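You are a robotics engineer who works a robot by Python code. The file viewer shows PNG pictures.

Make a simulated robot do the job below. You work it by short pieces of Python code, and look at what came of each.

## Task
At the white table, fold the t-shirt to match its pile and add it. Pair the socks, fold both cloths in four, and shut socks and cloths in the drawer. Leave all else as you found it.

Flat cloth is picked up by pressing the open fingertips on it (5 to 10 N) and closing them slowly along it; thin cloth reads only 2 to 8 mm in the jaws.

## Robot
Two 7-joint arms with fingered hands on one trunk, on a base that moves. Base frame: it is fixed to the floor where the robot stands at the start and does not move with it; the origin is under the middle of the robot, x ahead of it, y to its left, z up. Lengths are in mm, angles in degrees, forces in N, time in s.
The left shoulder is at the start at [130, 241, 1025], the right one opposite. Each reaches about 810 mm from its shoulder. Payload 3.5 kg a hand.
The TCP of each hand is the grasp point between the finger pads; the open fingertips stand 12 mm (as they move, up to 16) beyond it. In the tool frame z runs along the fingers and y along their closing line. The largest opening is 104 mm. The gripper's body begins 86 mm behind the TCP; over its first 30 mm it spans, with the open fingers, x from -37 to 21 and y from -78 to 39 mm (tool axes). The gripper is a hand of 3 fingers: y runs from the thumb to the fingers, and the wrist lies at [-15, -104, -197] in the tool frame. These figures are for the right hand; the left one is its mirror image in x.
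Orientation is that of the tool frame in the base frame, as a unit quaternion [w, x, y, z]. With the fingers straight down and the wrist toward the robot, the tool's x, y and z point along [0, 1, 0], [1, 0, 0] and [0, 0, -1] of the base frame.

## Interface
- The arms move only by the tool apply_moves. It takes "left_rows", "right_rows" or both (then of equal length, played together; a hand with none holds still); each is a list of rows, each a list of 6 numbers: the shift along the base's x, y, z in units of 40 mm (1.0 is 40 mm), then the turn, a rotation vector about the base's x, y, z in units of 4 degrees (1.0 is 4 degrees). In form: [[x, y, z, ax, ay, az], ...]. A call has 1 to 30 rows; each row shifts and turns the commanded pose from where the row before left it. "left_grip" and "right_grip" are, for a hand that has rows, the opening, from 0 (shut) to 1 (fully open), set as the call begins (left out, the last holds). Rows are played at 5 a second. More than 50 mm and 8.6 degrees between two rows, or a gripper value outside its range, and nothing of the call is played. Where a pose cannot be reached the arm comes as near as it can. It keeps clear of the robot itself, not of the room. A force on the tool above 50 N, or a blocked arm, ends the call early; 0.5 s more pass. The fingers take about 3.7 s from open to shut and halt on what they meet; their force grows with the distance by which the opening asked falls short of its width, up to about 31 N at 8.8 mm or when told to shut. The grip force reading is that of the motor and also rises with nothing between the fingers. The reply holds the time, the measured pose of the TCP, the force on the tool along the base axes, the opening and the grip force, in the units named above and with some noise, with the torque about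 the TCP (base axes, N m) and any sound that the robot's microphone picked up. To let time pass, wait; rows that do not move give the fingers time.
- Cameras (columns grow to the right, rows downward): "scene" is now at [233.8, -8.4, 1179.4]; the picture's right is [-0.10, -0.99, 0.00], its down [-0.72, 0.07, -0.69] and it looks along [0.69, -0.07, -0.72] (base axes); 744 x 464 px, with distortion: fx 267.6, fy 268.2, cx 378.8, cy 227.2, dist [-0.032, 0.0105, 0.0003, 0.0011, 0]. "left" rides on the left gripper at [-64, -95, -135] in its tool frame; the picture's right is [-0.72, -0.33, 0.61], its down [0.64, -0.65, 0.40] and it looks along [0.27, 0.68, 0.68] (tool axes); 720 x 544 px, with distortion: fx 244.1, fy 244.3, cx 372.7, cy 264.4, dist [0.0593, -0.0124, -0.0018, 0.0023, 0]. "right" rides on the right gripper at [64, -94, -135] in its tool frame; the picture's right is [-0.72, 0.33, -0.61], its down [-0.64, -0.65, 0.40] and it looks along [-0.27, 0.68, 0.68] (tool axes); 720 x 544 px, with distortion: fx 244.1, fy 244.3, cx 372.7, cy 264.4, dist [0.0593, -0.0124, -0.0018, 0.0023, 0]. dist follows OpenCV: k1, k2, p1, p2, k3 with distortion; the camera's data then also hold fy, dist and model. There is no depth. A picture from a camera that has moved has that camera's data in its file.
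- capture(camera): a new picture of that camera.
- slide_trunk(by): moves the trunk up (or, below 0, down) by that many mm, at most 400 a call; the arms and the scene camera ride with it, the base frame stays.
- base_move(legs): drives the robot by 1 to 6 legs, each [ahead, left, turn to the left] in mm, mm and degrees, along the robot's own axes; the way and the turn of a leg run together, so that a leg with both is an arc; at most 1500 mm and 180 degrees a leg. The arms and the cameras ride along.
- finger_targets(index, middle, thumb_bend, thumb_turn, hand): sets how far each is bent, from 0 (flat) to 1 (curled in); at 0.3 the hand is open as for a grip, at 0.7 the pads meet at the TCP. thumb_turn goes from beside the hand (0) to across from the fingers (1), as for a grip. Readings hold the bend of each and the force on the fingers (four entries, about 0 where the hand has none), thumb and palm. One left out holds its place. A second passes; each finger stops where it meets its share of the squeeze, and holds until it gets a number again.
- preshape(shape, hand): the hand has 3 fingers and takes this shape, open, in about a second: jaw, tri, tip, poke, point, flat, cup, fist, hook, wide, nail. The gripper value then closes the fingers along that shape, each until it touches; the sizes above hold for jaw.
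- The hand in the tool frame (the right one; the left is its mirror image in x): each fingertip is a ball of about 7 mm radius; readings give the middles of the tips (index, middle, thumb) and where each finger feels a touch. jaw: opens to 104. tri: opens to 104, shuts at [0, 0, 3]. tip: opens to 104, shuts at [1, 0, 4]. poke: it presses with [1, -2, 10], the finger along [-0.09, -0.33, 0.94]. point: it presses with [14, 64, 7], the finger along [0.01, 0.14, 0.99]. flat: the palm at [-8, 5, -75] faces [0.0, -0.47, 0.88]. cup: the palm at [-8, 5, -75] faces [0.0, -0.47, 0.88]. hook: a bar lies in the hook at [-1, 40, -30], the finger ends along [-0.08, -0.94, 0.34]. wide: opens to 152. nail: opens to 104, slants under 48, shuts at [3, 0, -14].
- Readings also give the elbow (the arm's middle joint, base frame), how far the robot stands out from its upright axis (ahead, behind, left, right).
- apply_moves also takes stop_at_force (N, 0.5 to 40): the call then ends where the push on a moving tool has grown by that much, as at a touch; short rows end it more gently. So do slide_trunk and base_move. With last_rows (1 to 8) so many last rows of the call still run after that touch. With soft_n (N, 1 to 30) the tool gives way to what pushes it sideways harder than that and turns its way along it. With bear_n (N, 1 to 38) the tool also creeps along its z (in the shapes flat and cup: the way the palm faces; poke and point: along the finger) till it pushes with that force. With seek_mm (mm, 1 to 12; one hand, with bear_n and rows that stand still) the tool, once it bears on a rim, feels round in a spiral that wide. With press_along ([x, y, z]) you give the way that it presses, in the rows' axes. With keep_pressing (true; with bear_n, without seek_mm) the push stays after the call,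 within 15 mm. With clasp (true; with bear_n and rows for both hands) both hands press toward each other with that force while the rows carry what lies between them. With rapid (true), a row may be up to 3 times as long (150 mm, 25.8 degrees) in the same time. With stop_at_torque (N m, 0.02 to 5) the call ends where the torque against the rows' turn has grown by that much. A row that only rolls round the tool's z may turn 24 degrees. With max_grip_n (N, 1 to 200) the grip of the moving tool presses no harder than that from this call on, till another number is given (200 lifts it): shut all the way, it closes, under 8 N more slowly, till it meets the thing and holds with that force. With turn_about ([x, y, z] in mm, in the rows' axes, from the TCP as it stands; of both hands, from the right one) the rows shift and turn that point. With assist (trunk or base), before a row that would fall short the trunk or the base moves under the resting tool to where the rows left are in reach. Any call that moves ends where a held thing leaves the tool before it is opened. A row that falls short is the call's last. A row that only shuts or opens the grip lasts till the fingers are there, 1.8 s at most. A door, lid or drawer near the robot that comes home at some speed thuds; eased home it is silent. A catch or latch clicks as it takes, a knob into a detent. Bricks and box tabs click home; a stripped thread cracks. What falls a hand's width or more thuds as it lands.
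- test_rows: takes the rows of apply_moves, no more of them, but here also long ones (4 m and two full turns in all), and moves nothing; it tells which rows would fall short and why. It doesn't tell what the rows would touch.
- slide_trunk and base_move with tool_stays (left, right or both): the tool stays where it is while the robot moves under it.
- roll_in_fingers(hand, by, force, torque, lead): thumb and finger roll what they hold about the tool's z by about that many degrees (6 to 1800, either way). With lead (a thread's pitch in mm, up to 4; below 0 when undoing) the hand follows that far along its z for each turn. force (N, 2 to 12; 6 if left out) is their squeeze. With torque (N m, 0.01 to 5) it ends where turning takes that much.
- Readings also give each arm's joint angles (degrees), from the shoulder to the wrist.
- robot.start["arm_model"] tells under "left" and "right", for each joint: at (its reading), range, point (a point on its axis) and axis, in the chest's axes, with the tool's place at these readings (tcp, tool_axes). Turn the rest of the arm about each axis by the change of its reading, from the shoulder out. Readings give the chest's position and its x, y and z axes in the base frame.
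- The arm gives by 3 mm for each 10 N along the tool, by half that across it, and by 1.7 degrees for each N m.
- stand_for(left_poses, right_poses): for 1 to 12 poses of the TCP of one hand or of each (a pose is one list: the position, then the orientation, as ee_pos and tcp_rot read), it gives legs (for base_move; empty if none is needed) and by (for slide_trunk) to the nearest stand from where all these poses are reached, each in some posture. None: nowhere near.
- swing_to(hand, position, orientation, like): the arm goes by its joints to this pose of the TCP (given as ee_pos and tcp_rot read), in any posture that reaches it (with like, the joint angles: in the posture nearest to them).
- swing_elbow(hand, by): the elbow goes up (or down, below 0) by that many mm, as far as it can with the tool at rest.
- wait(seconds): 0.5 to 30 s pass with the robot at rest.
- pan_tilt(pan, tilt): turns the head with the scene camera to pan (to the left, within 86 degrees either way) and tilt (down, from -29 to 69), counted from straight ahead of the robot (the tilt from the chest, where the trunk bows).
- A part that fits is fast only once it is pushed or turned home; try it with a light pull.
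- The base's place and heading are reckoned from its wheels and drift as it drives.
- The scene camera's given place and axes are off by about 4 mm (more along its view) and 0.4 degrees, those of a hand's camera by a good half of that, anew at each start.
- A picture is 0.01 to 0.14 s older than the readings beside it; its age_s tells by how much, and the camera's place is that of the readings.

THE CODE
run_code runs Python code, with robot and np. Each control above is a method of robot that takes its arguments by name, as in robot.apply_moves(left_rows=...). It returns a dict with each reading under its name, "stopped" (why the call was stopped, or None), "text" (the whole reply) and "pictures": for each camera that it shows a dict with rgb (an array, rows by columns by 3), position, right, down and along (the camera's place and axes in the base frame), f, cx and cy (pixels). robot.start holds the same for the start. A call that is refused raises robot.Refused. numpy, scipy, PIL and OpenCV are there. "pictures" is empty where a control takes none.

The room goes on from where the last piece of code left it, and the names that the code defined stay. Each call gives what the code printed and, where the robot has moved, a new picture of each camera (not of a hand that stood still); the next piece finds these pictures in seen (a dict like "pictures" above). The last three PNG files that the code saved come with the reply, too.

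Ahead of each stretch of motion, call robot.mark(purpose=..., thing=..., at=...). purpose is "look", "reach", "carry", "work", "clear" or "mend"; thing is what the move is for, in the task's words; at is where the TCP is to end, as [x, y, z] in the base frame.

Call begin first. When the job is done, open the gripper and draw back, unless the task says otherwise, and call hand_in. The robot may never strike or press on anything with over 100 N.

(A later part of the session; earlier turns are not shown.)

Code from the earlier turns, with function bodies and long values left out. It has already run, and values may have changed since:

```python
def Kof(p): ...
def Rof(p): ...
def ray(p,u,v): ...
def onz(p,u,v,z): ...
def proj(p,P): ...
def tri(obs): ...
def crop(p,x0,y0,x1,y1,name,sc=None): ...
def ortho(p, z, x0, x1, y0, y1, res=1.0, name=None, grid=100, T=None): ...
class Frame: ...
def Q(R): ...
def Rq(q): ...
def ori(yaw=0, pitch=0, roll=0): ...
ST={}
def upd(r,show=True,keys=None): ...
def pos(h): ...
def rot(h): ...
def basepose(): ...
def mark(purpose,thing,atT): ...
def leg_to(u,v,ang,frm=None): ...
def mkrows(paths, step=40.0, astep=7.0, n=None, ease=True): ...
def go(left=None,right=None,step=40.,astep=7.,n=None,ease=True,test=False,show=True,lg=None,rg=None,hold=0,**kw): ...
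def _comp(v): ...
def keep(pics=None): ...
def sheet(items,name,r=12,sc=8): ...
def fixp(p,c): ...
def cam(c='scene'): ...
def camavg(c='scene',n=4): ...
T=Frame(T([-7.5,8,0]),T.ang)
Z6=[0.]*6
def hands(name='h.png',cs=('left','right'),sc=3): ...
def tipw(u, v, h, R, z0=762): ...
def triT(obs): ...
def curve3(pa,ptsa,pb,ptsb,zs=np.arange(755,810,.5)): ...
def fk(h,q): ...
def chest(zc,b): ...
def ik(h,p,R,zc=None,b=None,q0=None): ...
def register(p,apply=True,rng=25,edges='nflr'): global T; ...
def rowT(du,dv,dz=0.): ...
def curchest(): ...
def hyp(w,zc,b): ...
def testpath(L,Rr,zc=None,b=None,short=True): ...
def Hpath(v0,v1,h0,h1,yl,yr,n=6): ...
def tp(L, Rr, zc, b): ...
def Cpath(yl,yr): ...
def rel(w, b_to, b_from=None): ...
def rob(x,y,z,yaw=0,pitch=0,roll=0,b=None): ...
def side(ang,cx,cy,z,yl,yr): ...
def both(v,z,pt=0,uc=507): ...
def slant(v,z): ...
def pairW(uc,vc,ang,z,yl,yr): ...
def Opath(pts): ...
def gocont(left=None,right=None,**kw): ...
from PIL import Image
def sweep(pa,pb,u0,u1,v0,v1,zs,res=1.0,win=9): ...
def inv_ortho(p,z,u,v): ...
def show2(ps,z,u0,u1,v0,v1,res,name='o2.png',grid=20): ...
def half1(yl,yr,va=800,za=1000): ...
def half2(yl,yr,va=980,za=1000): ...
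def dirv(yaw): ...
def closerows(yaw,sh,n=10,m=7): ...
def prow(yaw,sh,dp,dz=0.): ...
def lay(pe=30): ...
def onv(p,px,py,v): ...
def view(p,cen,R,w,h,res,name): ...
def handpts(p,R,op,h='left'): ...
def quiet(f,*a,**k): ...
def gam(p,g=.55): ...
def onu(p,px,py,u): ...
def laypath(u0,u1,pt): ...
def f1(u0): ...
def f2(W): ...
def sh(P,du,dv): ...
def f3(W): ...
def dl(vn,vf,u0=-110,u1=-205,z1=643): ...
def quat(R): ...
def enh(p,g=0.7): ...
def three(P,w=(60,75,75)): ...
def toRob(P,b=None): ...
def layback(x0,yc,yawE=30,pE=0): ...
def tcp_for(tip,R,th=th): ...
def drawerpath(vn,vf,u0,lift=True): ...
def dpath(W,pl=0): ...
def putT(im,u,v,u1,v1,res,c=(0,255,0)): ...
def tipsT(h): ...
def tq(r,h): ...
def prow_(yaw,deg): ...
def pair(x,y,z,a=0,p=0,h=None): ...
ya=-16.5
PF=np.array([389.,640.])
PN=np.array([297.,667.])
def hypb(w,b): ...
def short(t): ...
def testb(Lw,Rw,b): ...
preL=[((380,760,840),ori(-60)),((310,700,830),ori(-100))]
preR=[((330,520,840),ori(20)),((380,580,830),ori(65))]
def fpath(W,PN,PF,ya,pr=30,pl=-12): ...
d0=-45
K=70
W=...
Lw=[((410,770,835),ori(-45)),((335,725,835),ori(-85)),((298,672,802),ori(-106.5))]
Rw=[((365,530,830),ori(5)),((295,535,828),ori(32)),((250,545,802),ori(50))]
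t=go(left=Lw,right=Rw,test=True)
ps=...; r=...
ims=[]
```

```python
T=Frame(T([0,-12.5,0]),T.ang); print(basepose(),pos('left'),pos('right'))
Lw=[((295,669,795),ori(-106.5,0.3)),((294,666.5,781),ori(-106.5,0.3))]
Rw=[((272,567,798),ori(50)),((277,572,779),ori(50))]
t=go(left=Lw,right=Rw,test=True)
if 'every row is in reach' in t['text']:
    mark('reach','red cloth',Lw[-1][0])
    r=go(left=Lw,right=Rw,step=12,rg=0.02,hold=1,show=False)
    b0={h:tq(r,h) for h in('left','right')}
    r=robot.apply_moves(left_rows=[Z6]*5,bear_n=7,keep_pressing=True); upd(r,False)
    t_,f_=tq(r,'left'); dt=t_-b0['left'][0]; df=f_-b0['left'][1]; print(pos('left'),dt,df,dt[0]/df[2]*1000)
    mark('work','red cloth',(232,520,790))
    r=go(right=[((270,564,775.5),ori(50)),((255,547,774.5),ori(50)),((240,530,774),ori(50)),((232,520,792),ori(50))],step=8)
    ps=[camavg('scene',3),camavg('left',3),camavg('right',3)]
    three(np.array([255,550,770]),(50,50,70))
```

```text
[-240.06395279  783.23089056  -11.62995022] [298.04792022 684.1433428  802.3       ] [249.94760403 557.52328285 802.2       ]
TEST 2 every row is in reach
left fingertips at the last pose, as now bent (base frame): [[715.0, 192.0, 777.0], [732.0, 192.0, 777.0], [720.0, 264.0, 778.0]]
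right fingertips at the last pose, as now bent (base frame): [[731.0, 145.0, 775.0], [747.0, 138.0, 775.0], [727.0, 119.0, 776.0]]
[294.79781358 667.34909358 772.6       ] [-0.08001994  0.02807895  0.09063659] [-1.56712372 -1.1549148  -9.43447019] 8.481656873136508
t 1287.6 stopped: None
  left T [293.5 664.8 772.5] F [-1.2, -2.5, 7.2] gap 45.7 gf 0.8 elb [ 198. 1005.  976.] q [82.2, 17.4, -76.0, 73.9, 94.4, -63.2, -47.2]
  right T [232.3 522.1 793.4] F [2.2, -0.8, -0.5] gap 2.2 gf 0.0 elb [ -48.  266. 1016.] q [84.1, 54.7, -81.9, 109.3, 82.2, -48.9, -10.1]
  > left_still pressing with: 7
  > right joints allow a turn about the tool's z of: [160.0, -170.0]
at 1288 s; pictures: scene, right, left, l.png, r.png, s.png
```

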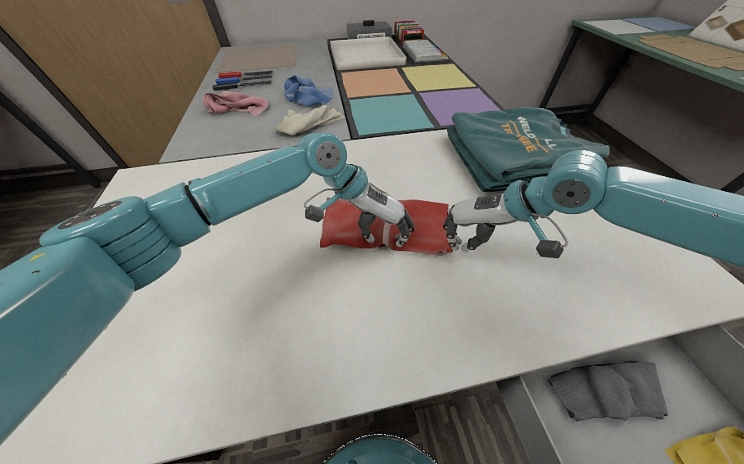

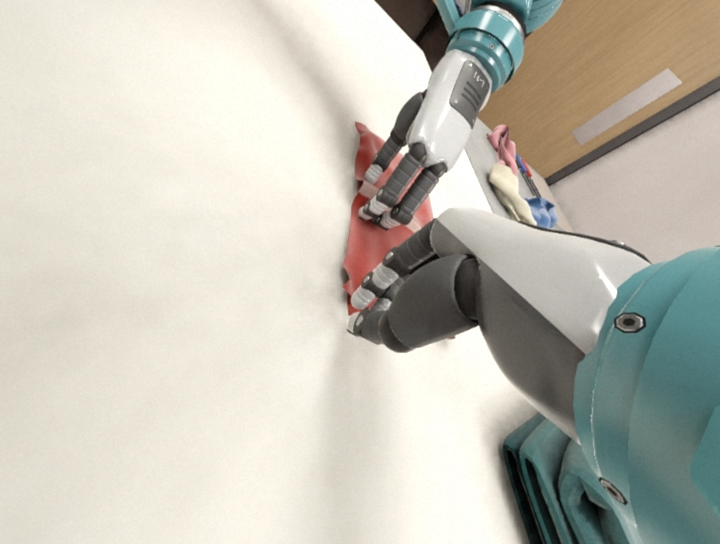

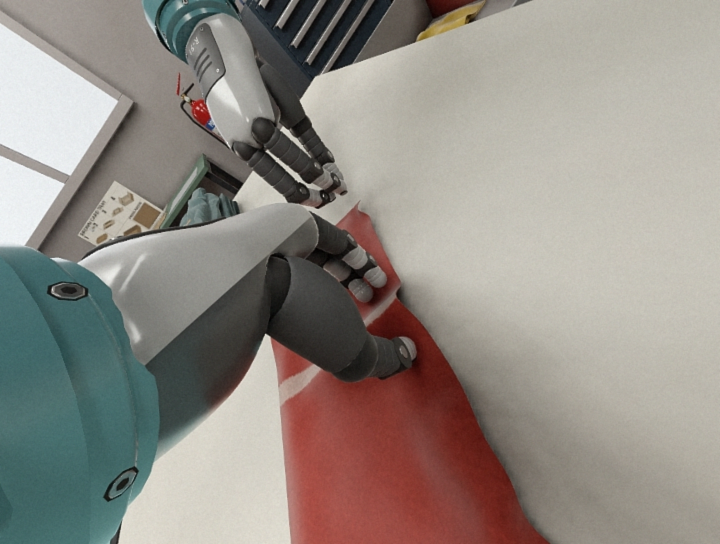

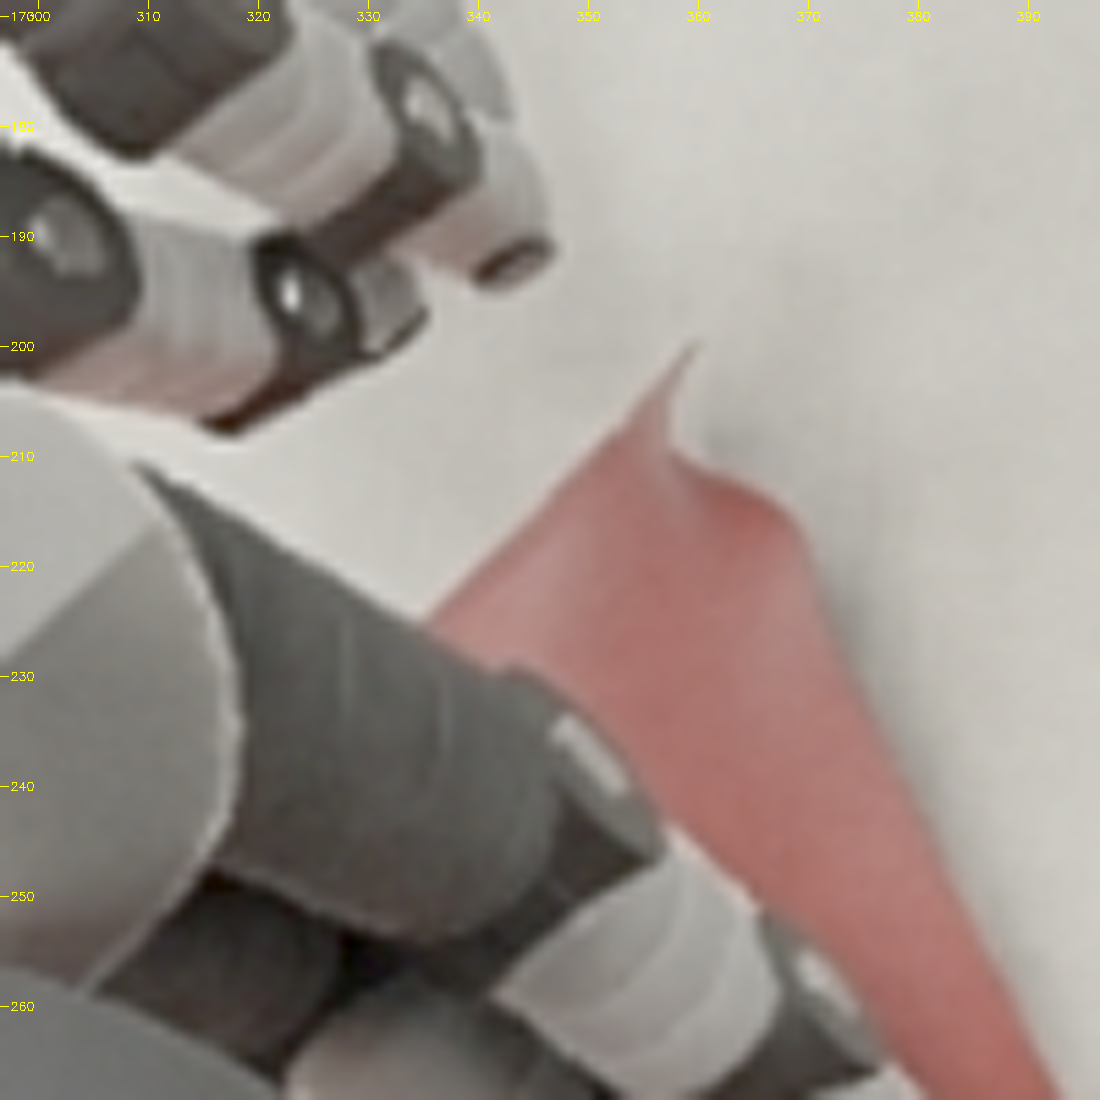

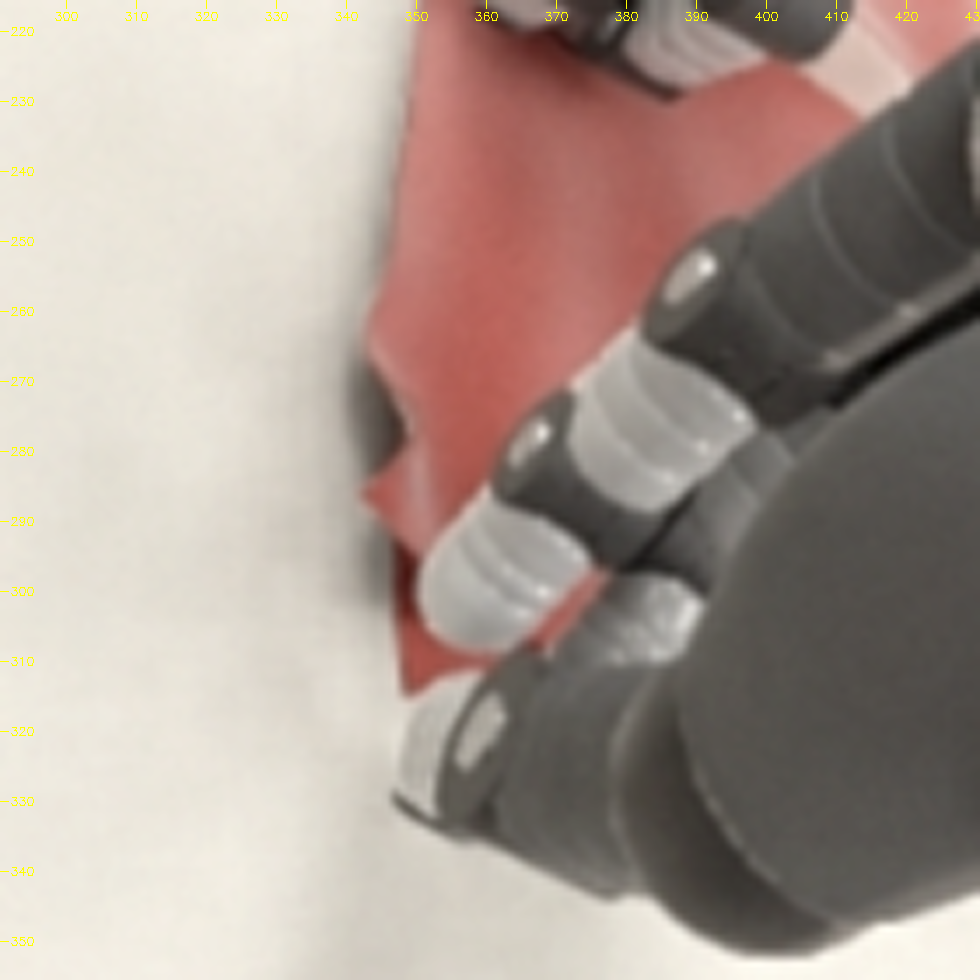

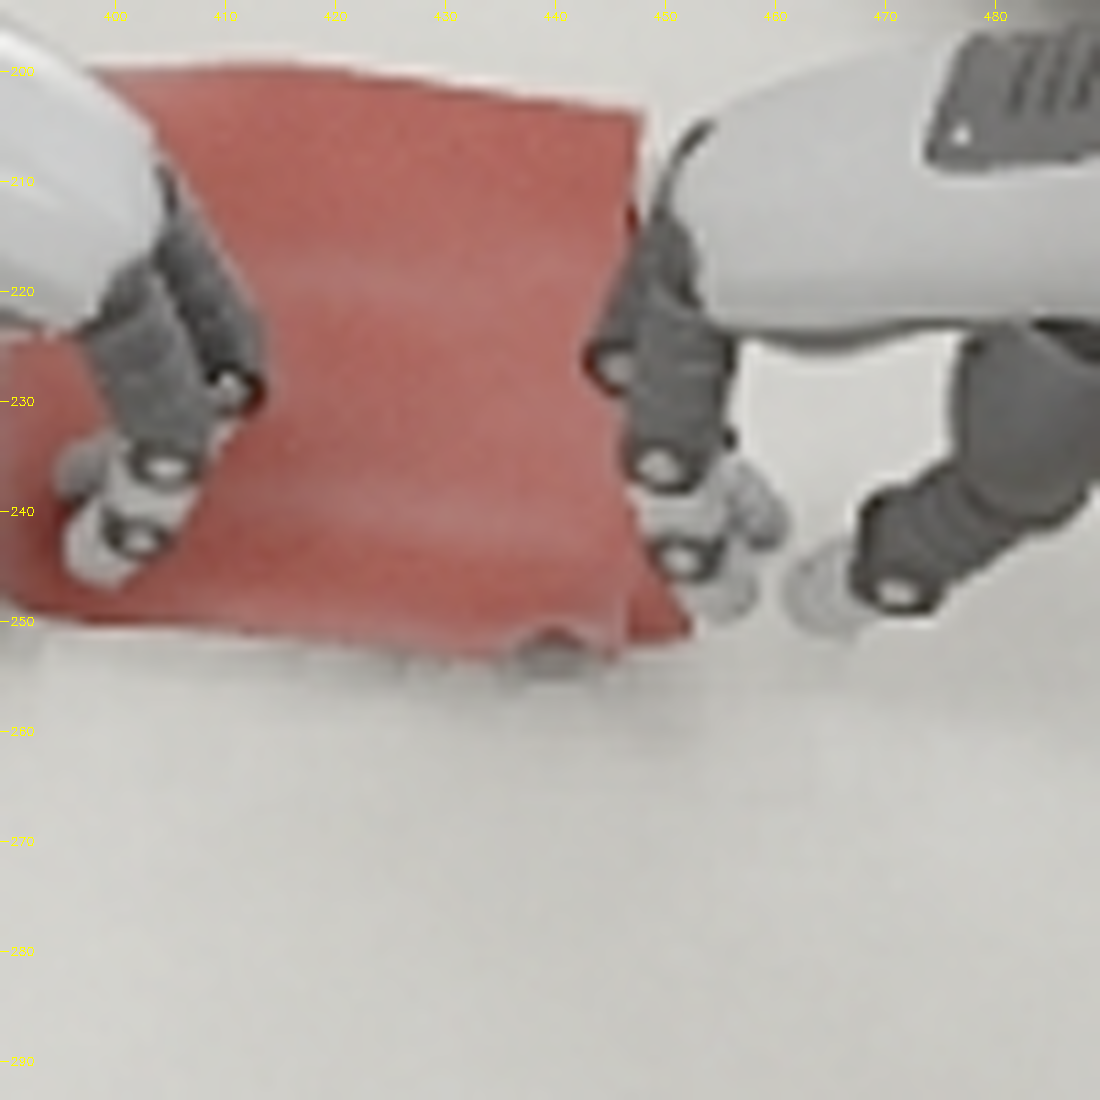

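```python
print(ST['left_fingertips'])
Rw=[((270,520,822),ori(56)),((355,570,825),ori(68)),((385,632,803),ori(73.5))]
t=go(right=Rw,test=True)
if 'every row is in reach' in t['text']:
    mark('reach','red cloth',(388,638,773))
    r=go(right=Rw,step=28,rg=0.55,hold=1)
    print(r['left_fingertips'],r['right_fingertips'])
    ps=[camavg('scene',3),camavg('left',3),camavg('right',3)]
    ims=[]
    for p in ps:
        im=ortho(p,765,220,480,480,830,0.55,T=T,grid=50)
        for h in('left','right'):
            for w in tipsT(h): putT(im,w[0],w[1],480,830,0.55)
        ims.append(im)
    Image.fromarray(np.hstack(ims)).save('o2.png')
```

```text
[[-6.2, 31.7, 4.3], [11.0, 28.7, 3.2], [-0.6, -28.4, 1.7]]
TEST 7 every row is in reach
right fingertips at the last pose, as now bent (base frame): [[812.0, 230.0, 799.0], [829.0, 229.0, 799.0], [818.0, 212.0, 800.0]]
t 1290.2 stopped: None
  left T [293.5 664.8 772.3] F [-1.2, -2.6, 6.5] gap 46.1 gf 0.7 elb [ 198. 1005.  976.] q [82.2, 17.4, -76.0, 73.9, 94.4, -63.2, -47.2]
  right T [385.3 631.6 802.7] F [2.3, -1.3, -1.5] gap 55.4 gf 0.0 elb [ 102.  450. 1017.] q [90.8, 8.7, -76.3, 43.5, 103.4, -66.7, -58.5]
  > left_still pressing with: 7
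  > right joints allow a turn about the tool's z of: [80.0, -10.0]
[[-6.0, 31.1, 4.1], [11.0, 28.7, 3.2], [-0.6, -28.4, 1.7]] [[5.6, 35.2, 3.7], [-11.2, 35.5, 4.2], [-0.5, -35.8, 3.2]]
at 1290 s; pictures: scene, right, o2.png
```

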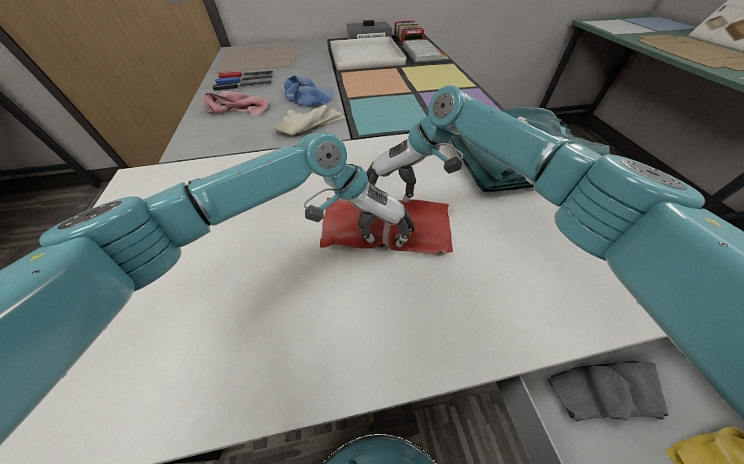

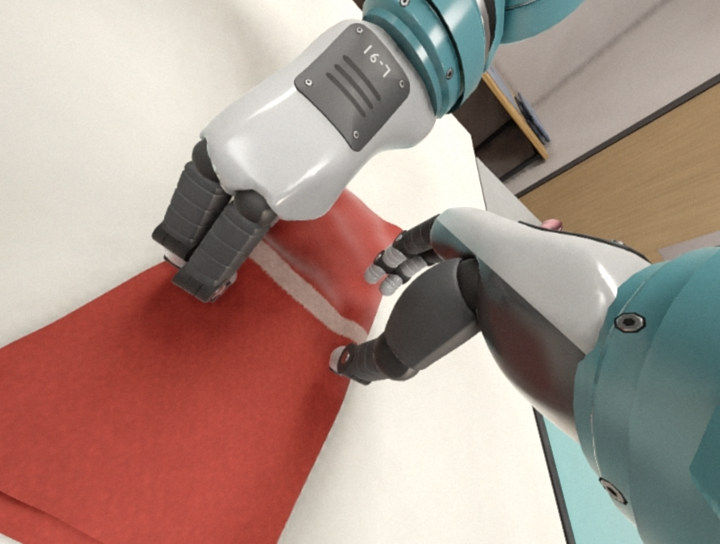

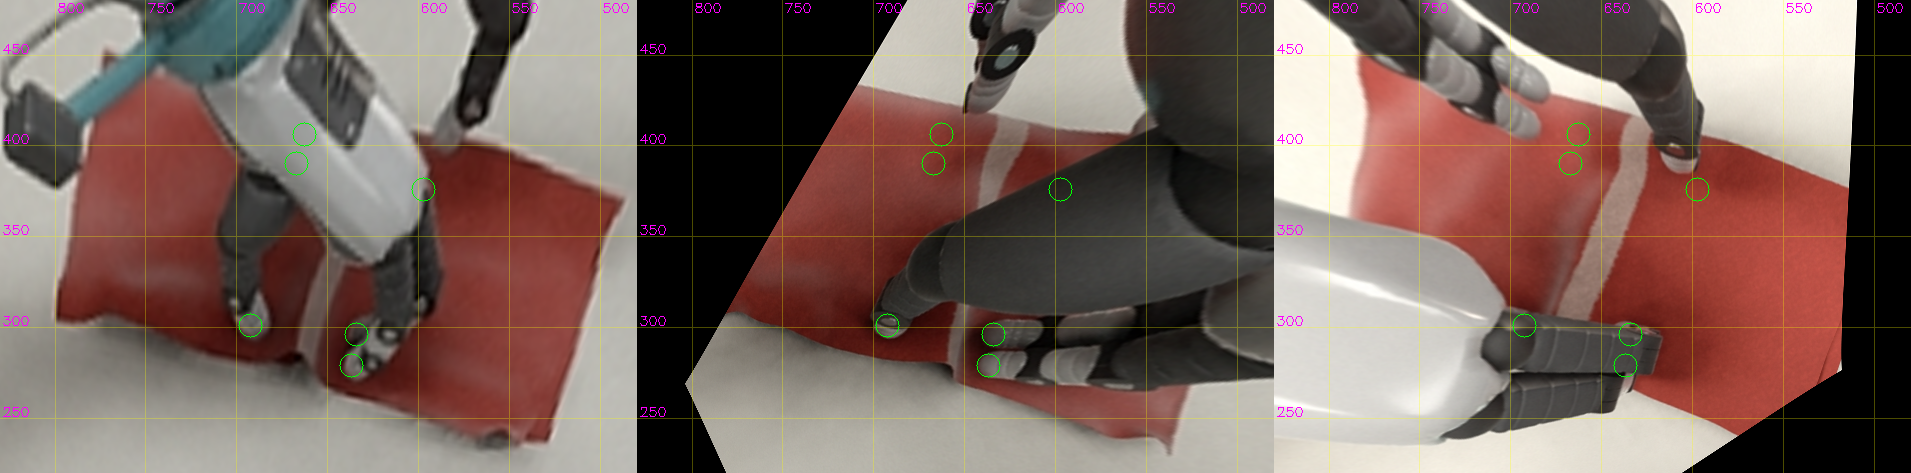

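```python
Rw=[((386,637,780),ori(73.5,0.4))]
t=go(right=[((386,637,771),ori(73.5,0.4))],test=True)
if 'every row is in reach' in t['text']:
    r=go(right=Rw,step=12,hold=1,show=False); b0['right']=tq(r,'right')
    r=robot.apply_moves(right_rows=[Z6]*5,bear_n=7.5); upd(r,False)
    t_,f_=tq(r,'right'); dt=t_-b0['right'][0]; df=f_-b0['right'][1]; cop=dt[0]/df[2]*1000; print(pos('right'),dt,df,cop,r['left_force'],r['right_fingertips'],r['left_fingertips'])
    dp=float(np.clip(cop/19*0.4,-0.5,0.5))
    mark('work','red cloth',pos('right'))
    r=robot.apply_moves(left_rows=[prow_(-106.5,0.15)]+[Z6]*11,right_rows=[prow_(73.5,dp)]+[Z6]*11,left_grip=0,right_grip=0,bear_n=8,max_grip_n=20); upd(r)
    print(r['left_fingertips'],r['right_fingertips'])
    ps=[camavg('scene',3),camavg('left',3),camavg('right',3)]
    show2(ps,765,220,480,480,830,0.55,'o2.png',grid=50)
    hands('h.png')
```

```text
TEST 1 every row is in reach
right fingertips at the last pose, as now bent (base frame): [[810.0, 262.0, 768.0], [827.0, 262.0, 767.0], [817.0, 190.0, 768.0]]
[386.10005692 638.33546987 772.3       ] [ 0.12037806 -0.11885789  0.05005364] [  1.29932103  -1.3238089  -10.09838967] -11.92052064678783 [-0.2, -2.6, 6.2] [[6.7, 35.5, 4.1], [-11.1, 35.4, 4.4], [-0.1, -37.5, 2.8]] [[-5.1, 30.8, 4.1], [11.0, 28.7, 3.2], [-0.6, -28.4, 1.7]]
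t 1295.5 stopped: None
  left T [293.3 664.7 771.6] F [0.1, -2.4, 7.7] gap 13.0 gf 20.3 elb [ 198. 1005.  975.] q [82.0, 17.3, -75.9, 73.8, 94.3, -63.1, -47.4]
  right T [386.6 638.7 773.4] F [1.7, -1.4, 8.4] gap 0.0 gf 19.9 elb [ 102.  465. 1002.] q [87.9, 6.0, -75.5, 38.8, 102.6, -64.8, -62.3]
  > left_mean force: [-0.01, -1.89, 7.54]
  > right_mean force: [1.67, -1.55, 8.36]
  > left joints allow a turn about the tool's z of: [50.0, -180.0]
  > right joints allow a turn about the tool's z of: [80.0, 0.0]
[[-4.6, 11.1, 3.6], [11.1, 11.1, 3.5], [-1.5, -4.4, -1.5]] [[5.8, 0.9, 3.5], [-9.3, 0.0, 4.4], [1.2, -12.9, 3.7]]
at 1296 s; pictures: scene, right, left, o2.png, h.png
```

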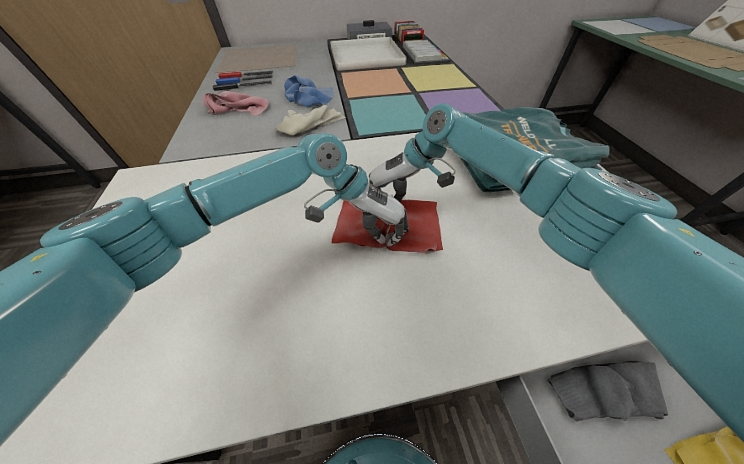

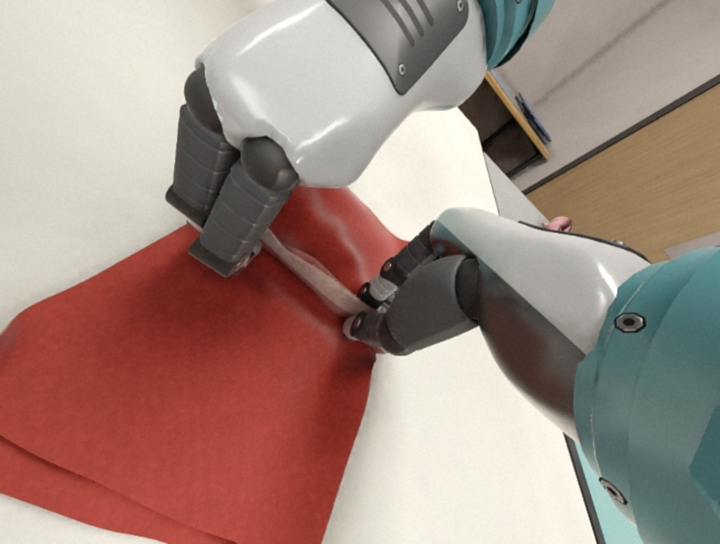

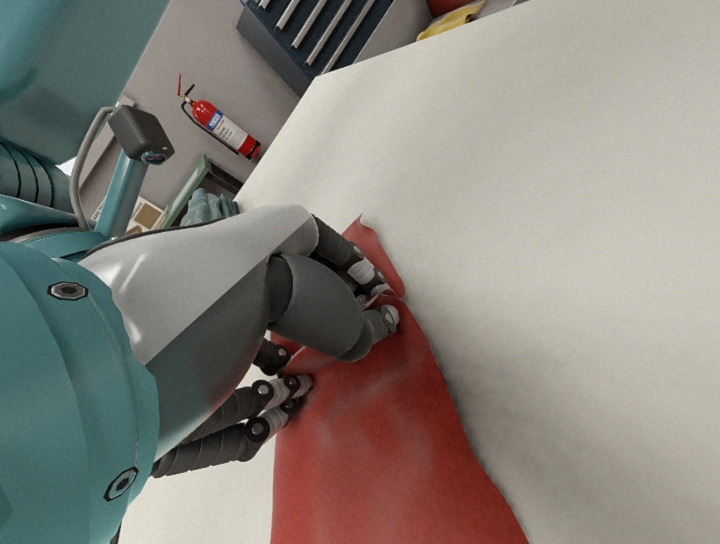

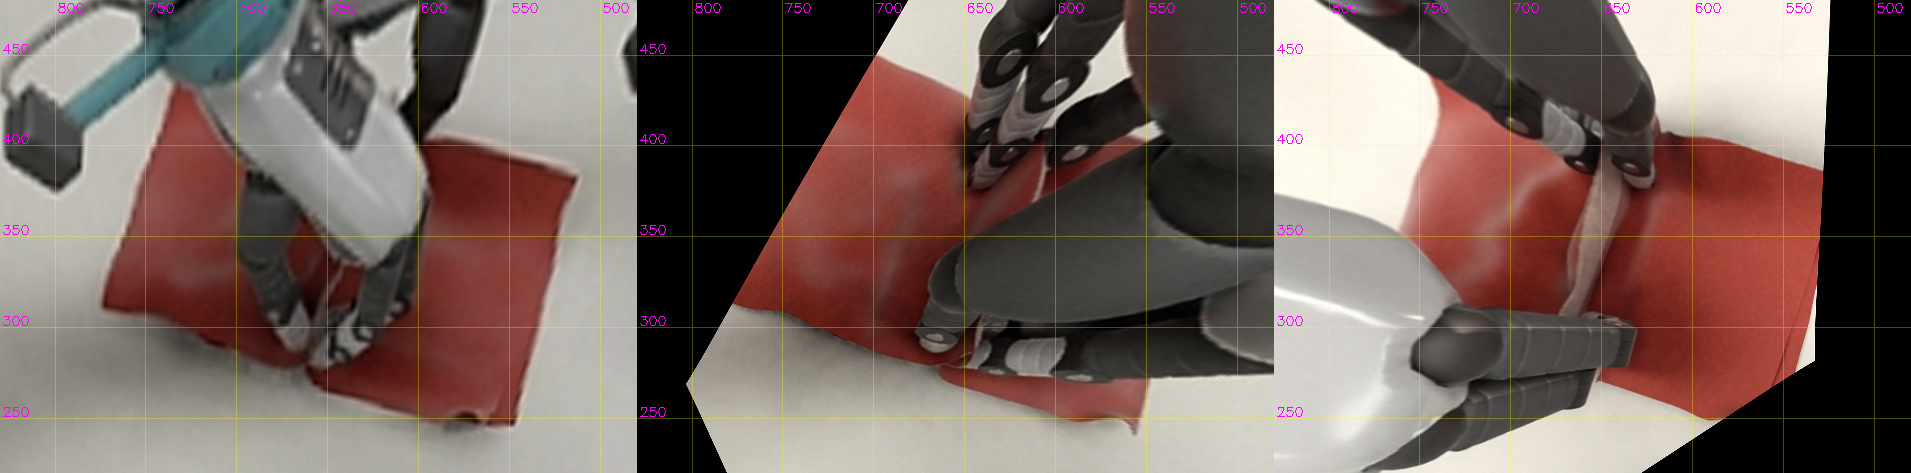

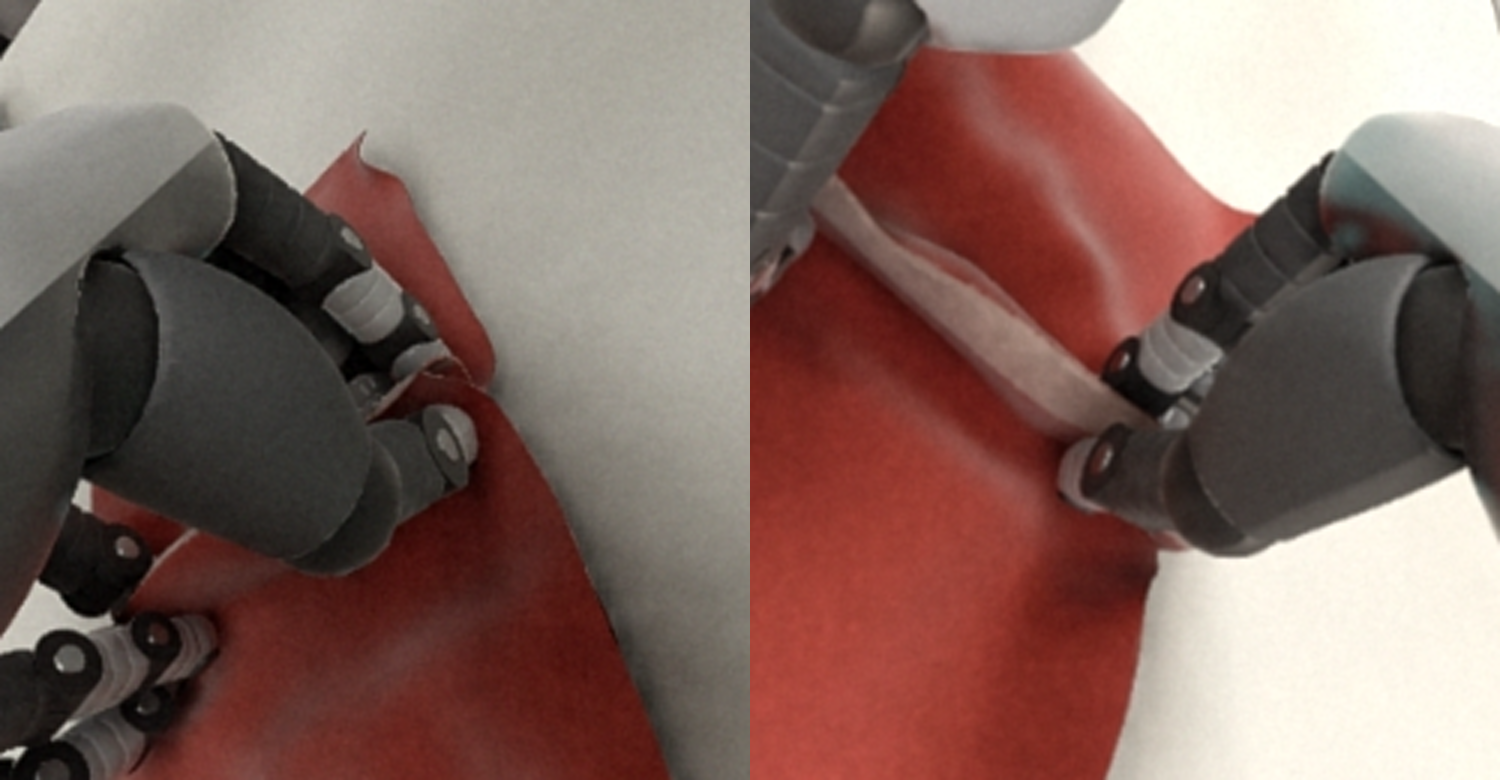

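```python
PN=pos('left')[:2].copy(); PF=pos('right')[:2].copy(); print(PN,PF,np.degrees(np.arctan2(*(PF-PN)[::-1])))
W=[(0,2,795,0),(-5,12,850,0),(-25,42,900,0),(d0,K,930,0)]
Lw,Rw=fpath(W,PN,PF,ya,30,-12)
t=go(left=Lw,right=Rw,test=True)
if 'every row is in reach' in t['text']:
    mark('work','red cloth',Rw[-1][0])
    r=gocont(left=Lw,right=Rw,step=17)
    print(r['left_fingertips'],r['right_fingertips'])
    ps=[camavg('scene',3),camavg('left',3),camavg('right',3)]
    three((pos('left')+pos('right'))/2-[0,0,60],(70,130,130))
```

```text
[293.3314287  664.66400226] [386.63083597 638.69362292] -15.554822754541611
TEST 6 every row is in reach
left fingertips at the last pose, as now bent (base frame): [[645.0, 260.0, 921.0], [661.0, 260.0, 921.0], [648.0, 275.0, 925.0]]
right fingertips at the last pose, as now bent (base frame): [[739.0, 270.0, 922.0], [753.0, 270.0, 921.0], [745.0, 257.0, 921.0]]
t 1299.6 stopped: None
  left T [239.9 730.  923.6] F [-1.2, -1.7, -1.9] gap 9.4 gf 20.0 elb [ 203. 1082. 1041.] q [93.7, 32.4, -68.4, 101.7, 101.5, -74.3, -27.7]
  right T [331.8 700.3 924.4] F [2.2, -0.9, -1.7] gap 0.0 gf 20.5 elb [ 102.  427. 1069.] q [100.7, 12.9, -75.2, 69.9, 100.5, -70.2, -31.1]
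  > left joints allow a turn about the tool's z of: [80.0, -180.0]
  > right joints allow a turn about the tool's z of: [80.0, -40.0]
[[-5.8, 10.2, 2.9], [10.3, 9.7, 3.1], [-1.2, -4.2, 0.2]] [[6.8, -0.7, 2.8], [-7.6, 1.0, 4.5], [1.2, -12.9, 3.7]]
at 1300 s; pictures: scene, right, left, l.png, r.png, s.png
```

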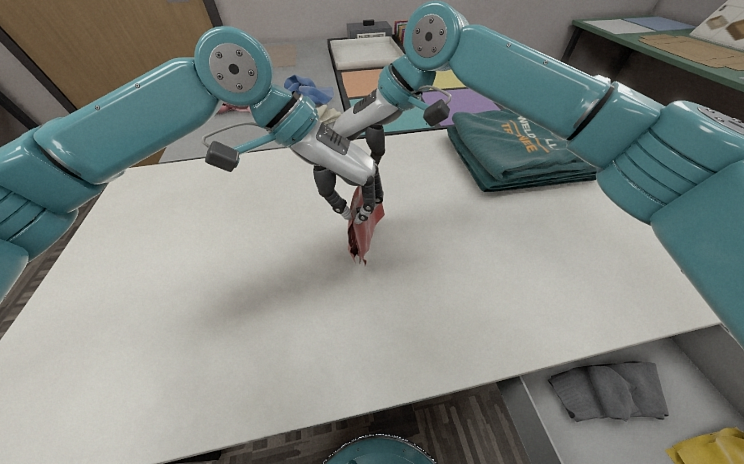

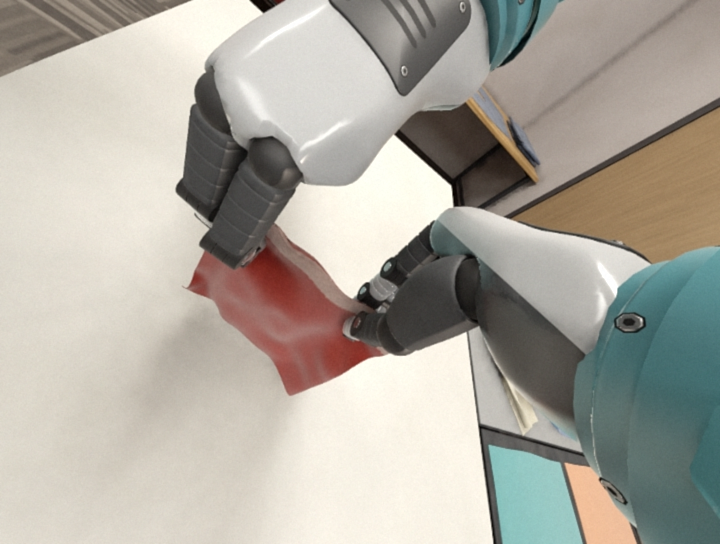

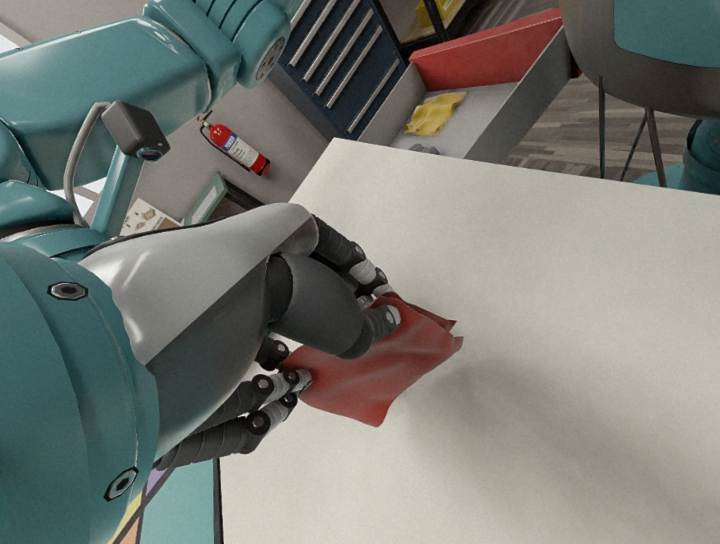

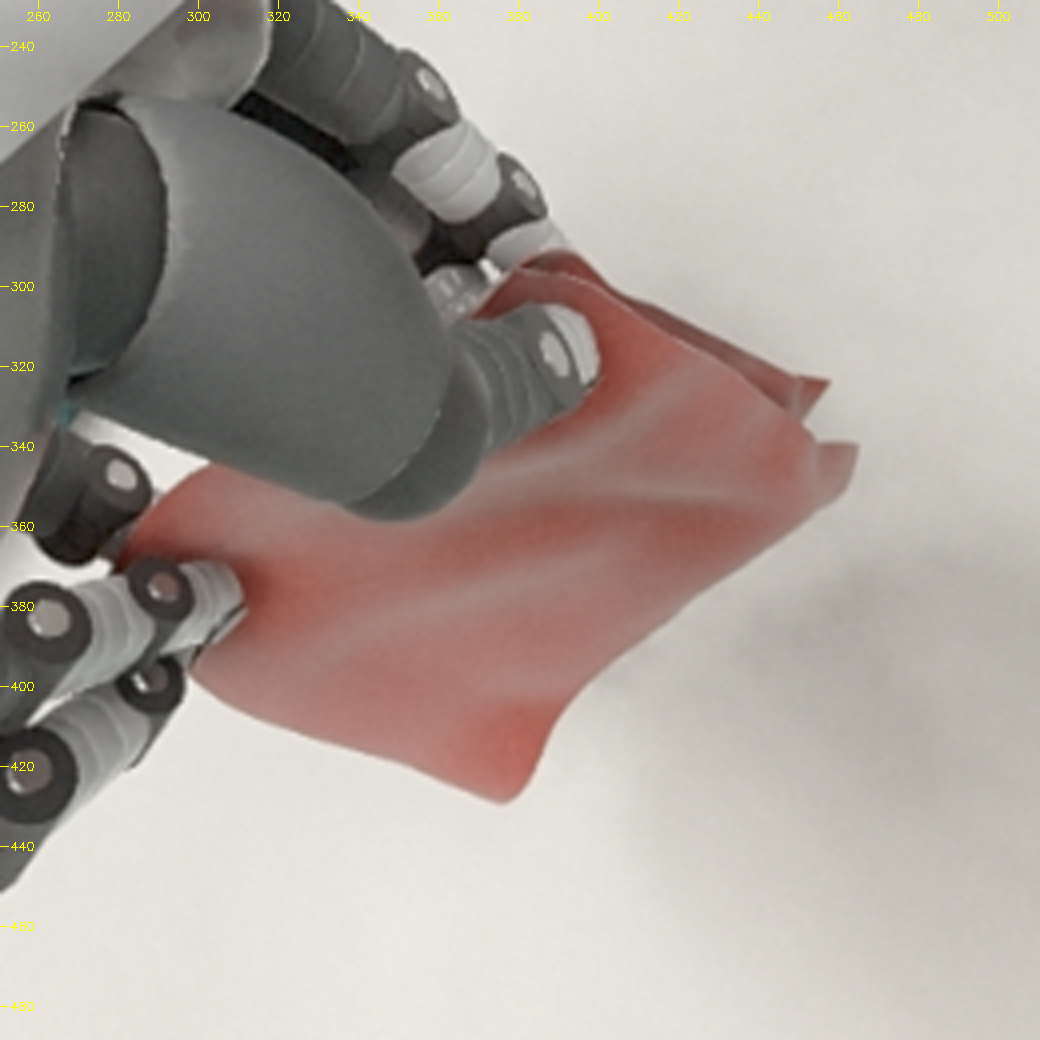

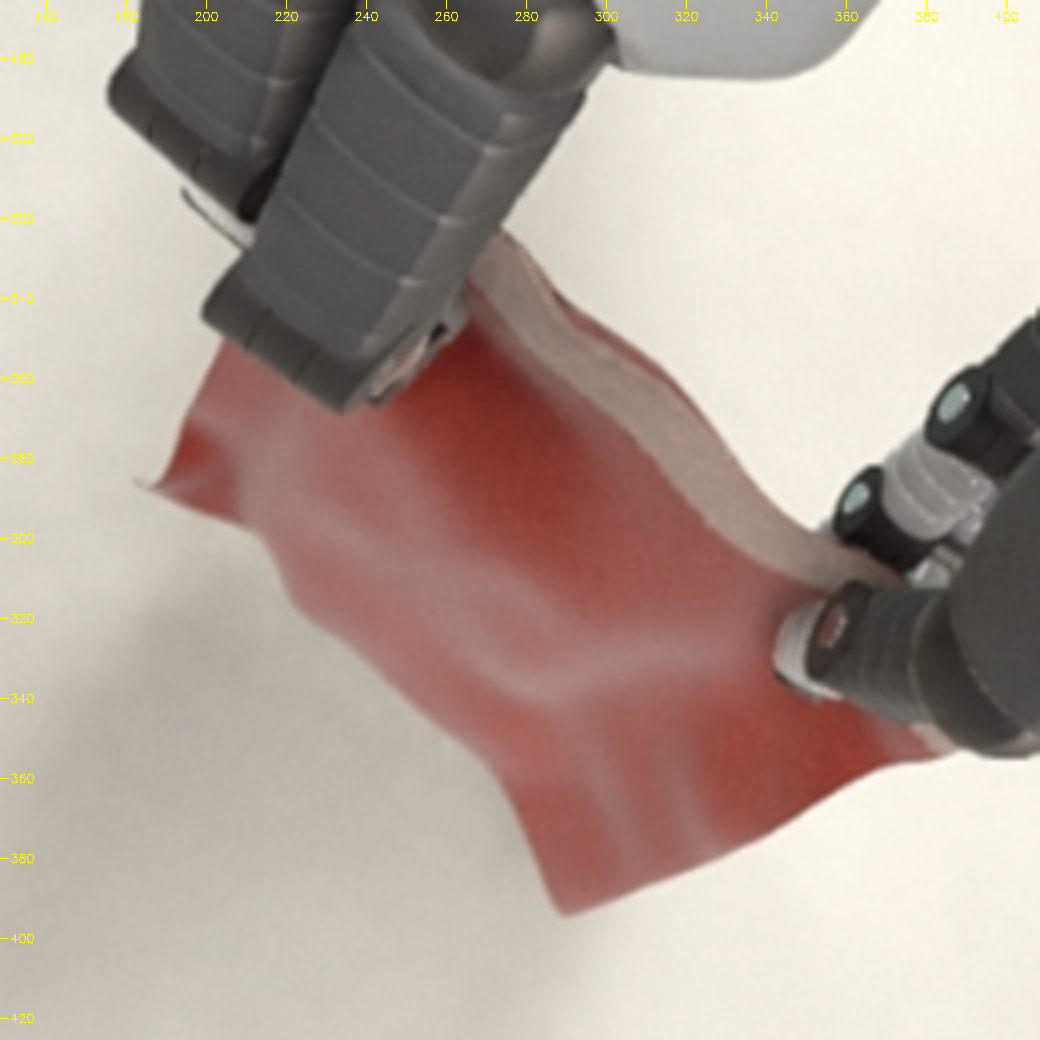

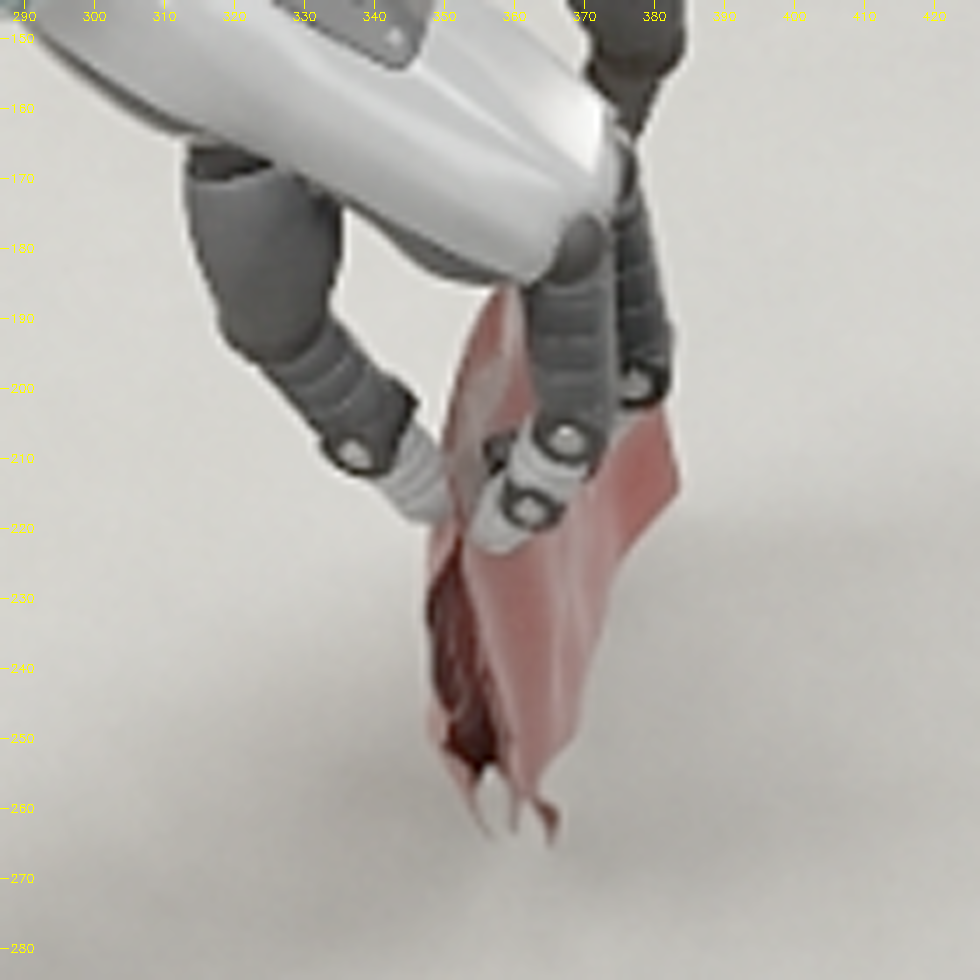

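```python
W=[(d0+16,K,904,0),(d0+55,K,889,.2),(d0+103,K,857,.5),(d0+139,K,813,.8),(d0+154,K,783,1)]
Lw,Rw=fpath(W,PN,PF,ya,30,-12)
t=go(left=Lw,right=Rw,test=True)
if 'every row is in reach' in t['text']:
    mark('work','red cloth',Rw[-1][0])
    r=gocont(left=Lw,right=Rw,step=16)
    print(r['left_fingertips'],r['right_fingertips'])
    ps=[camavg('scene',3),camavg('left',3),camavg('right',3)]
    show2(ps,768,130,380,510,760,0.42,'o2.png',grid=50)
```

```text
TEST 7 every row is in reach
left fingertips at the last pose, as now bent (base frame): [[646.0, 104.0, 778.0], [662.0, 105.0, 778.0], [650.0, 118.0, 784.0]]
right fingertips at the last pose, as now bent (base frame): [[742.0, 119.0, 781.0], [756.0, 121.0, 780.0], [748.0, 108.0, 773.0]]
t 1304.1 stopped: None
  left T [194.4 579.4 782.8] F [-1.2, -1.7, -0.6] gap 8.6 gf 19.7 elb [ 193.  911. 1000.] q [88.4, -0.2, -85.3, 77.5, 81.7, -67.5, -19.4]
  right T [288.7 554.2 783.7] F [0.4, -0.2, 0.9] gap 0.0 gf 20.1 elb [-25. 317. 933.] q [64.0, 39.9, -57.1, 75.6, 125.1, -58.7, -79.6]
  > left joints allow a turn about the tool's z of: [50.0, -120.0]
  > right joints allow a turn about the tool's z of: [40.0, -110.0]
[[-5.8, 10.2, 2.9], [10.9, 11.2, 3.4], [-1.2, -4.2, -1.3]] [[6.8, -0.7, 2.8], [-7.6, 1.0, 4.5], [1.2, -12.9, 3.7]]
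at 1304 s; pictures: scene, right, left, o2.png
```

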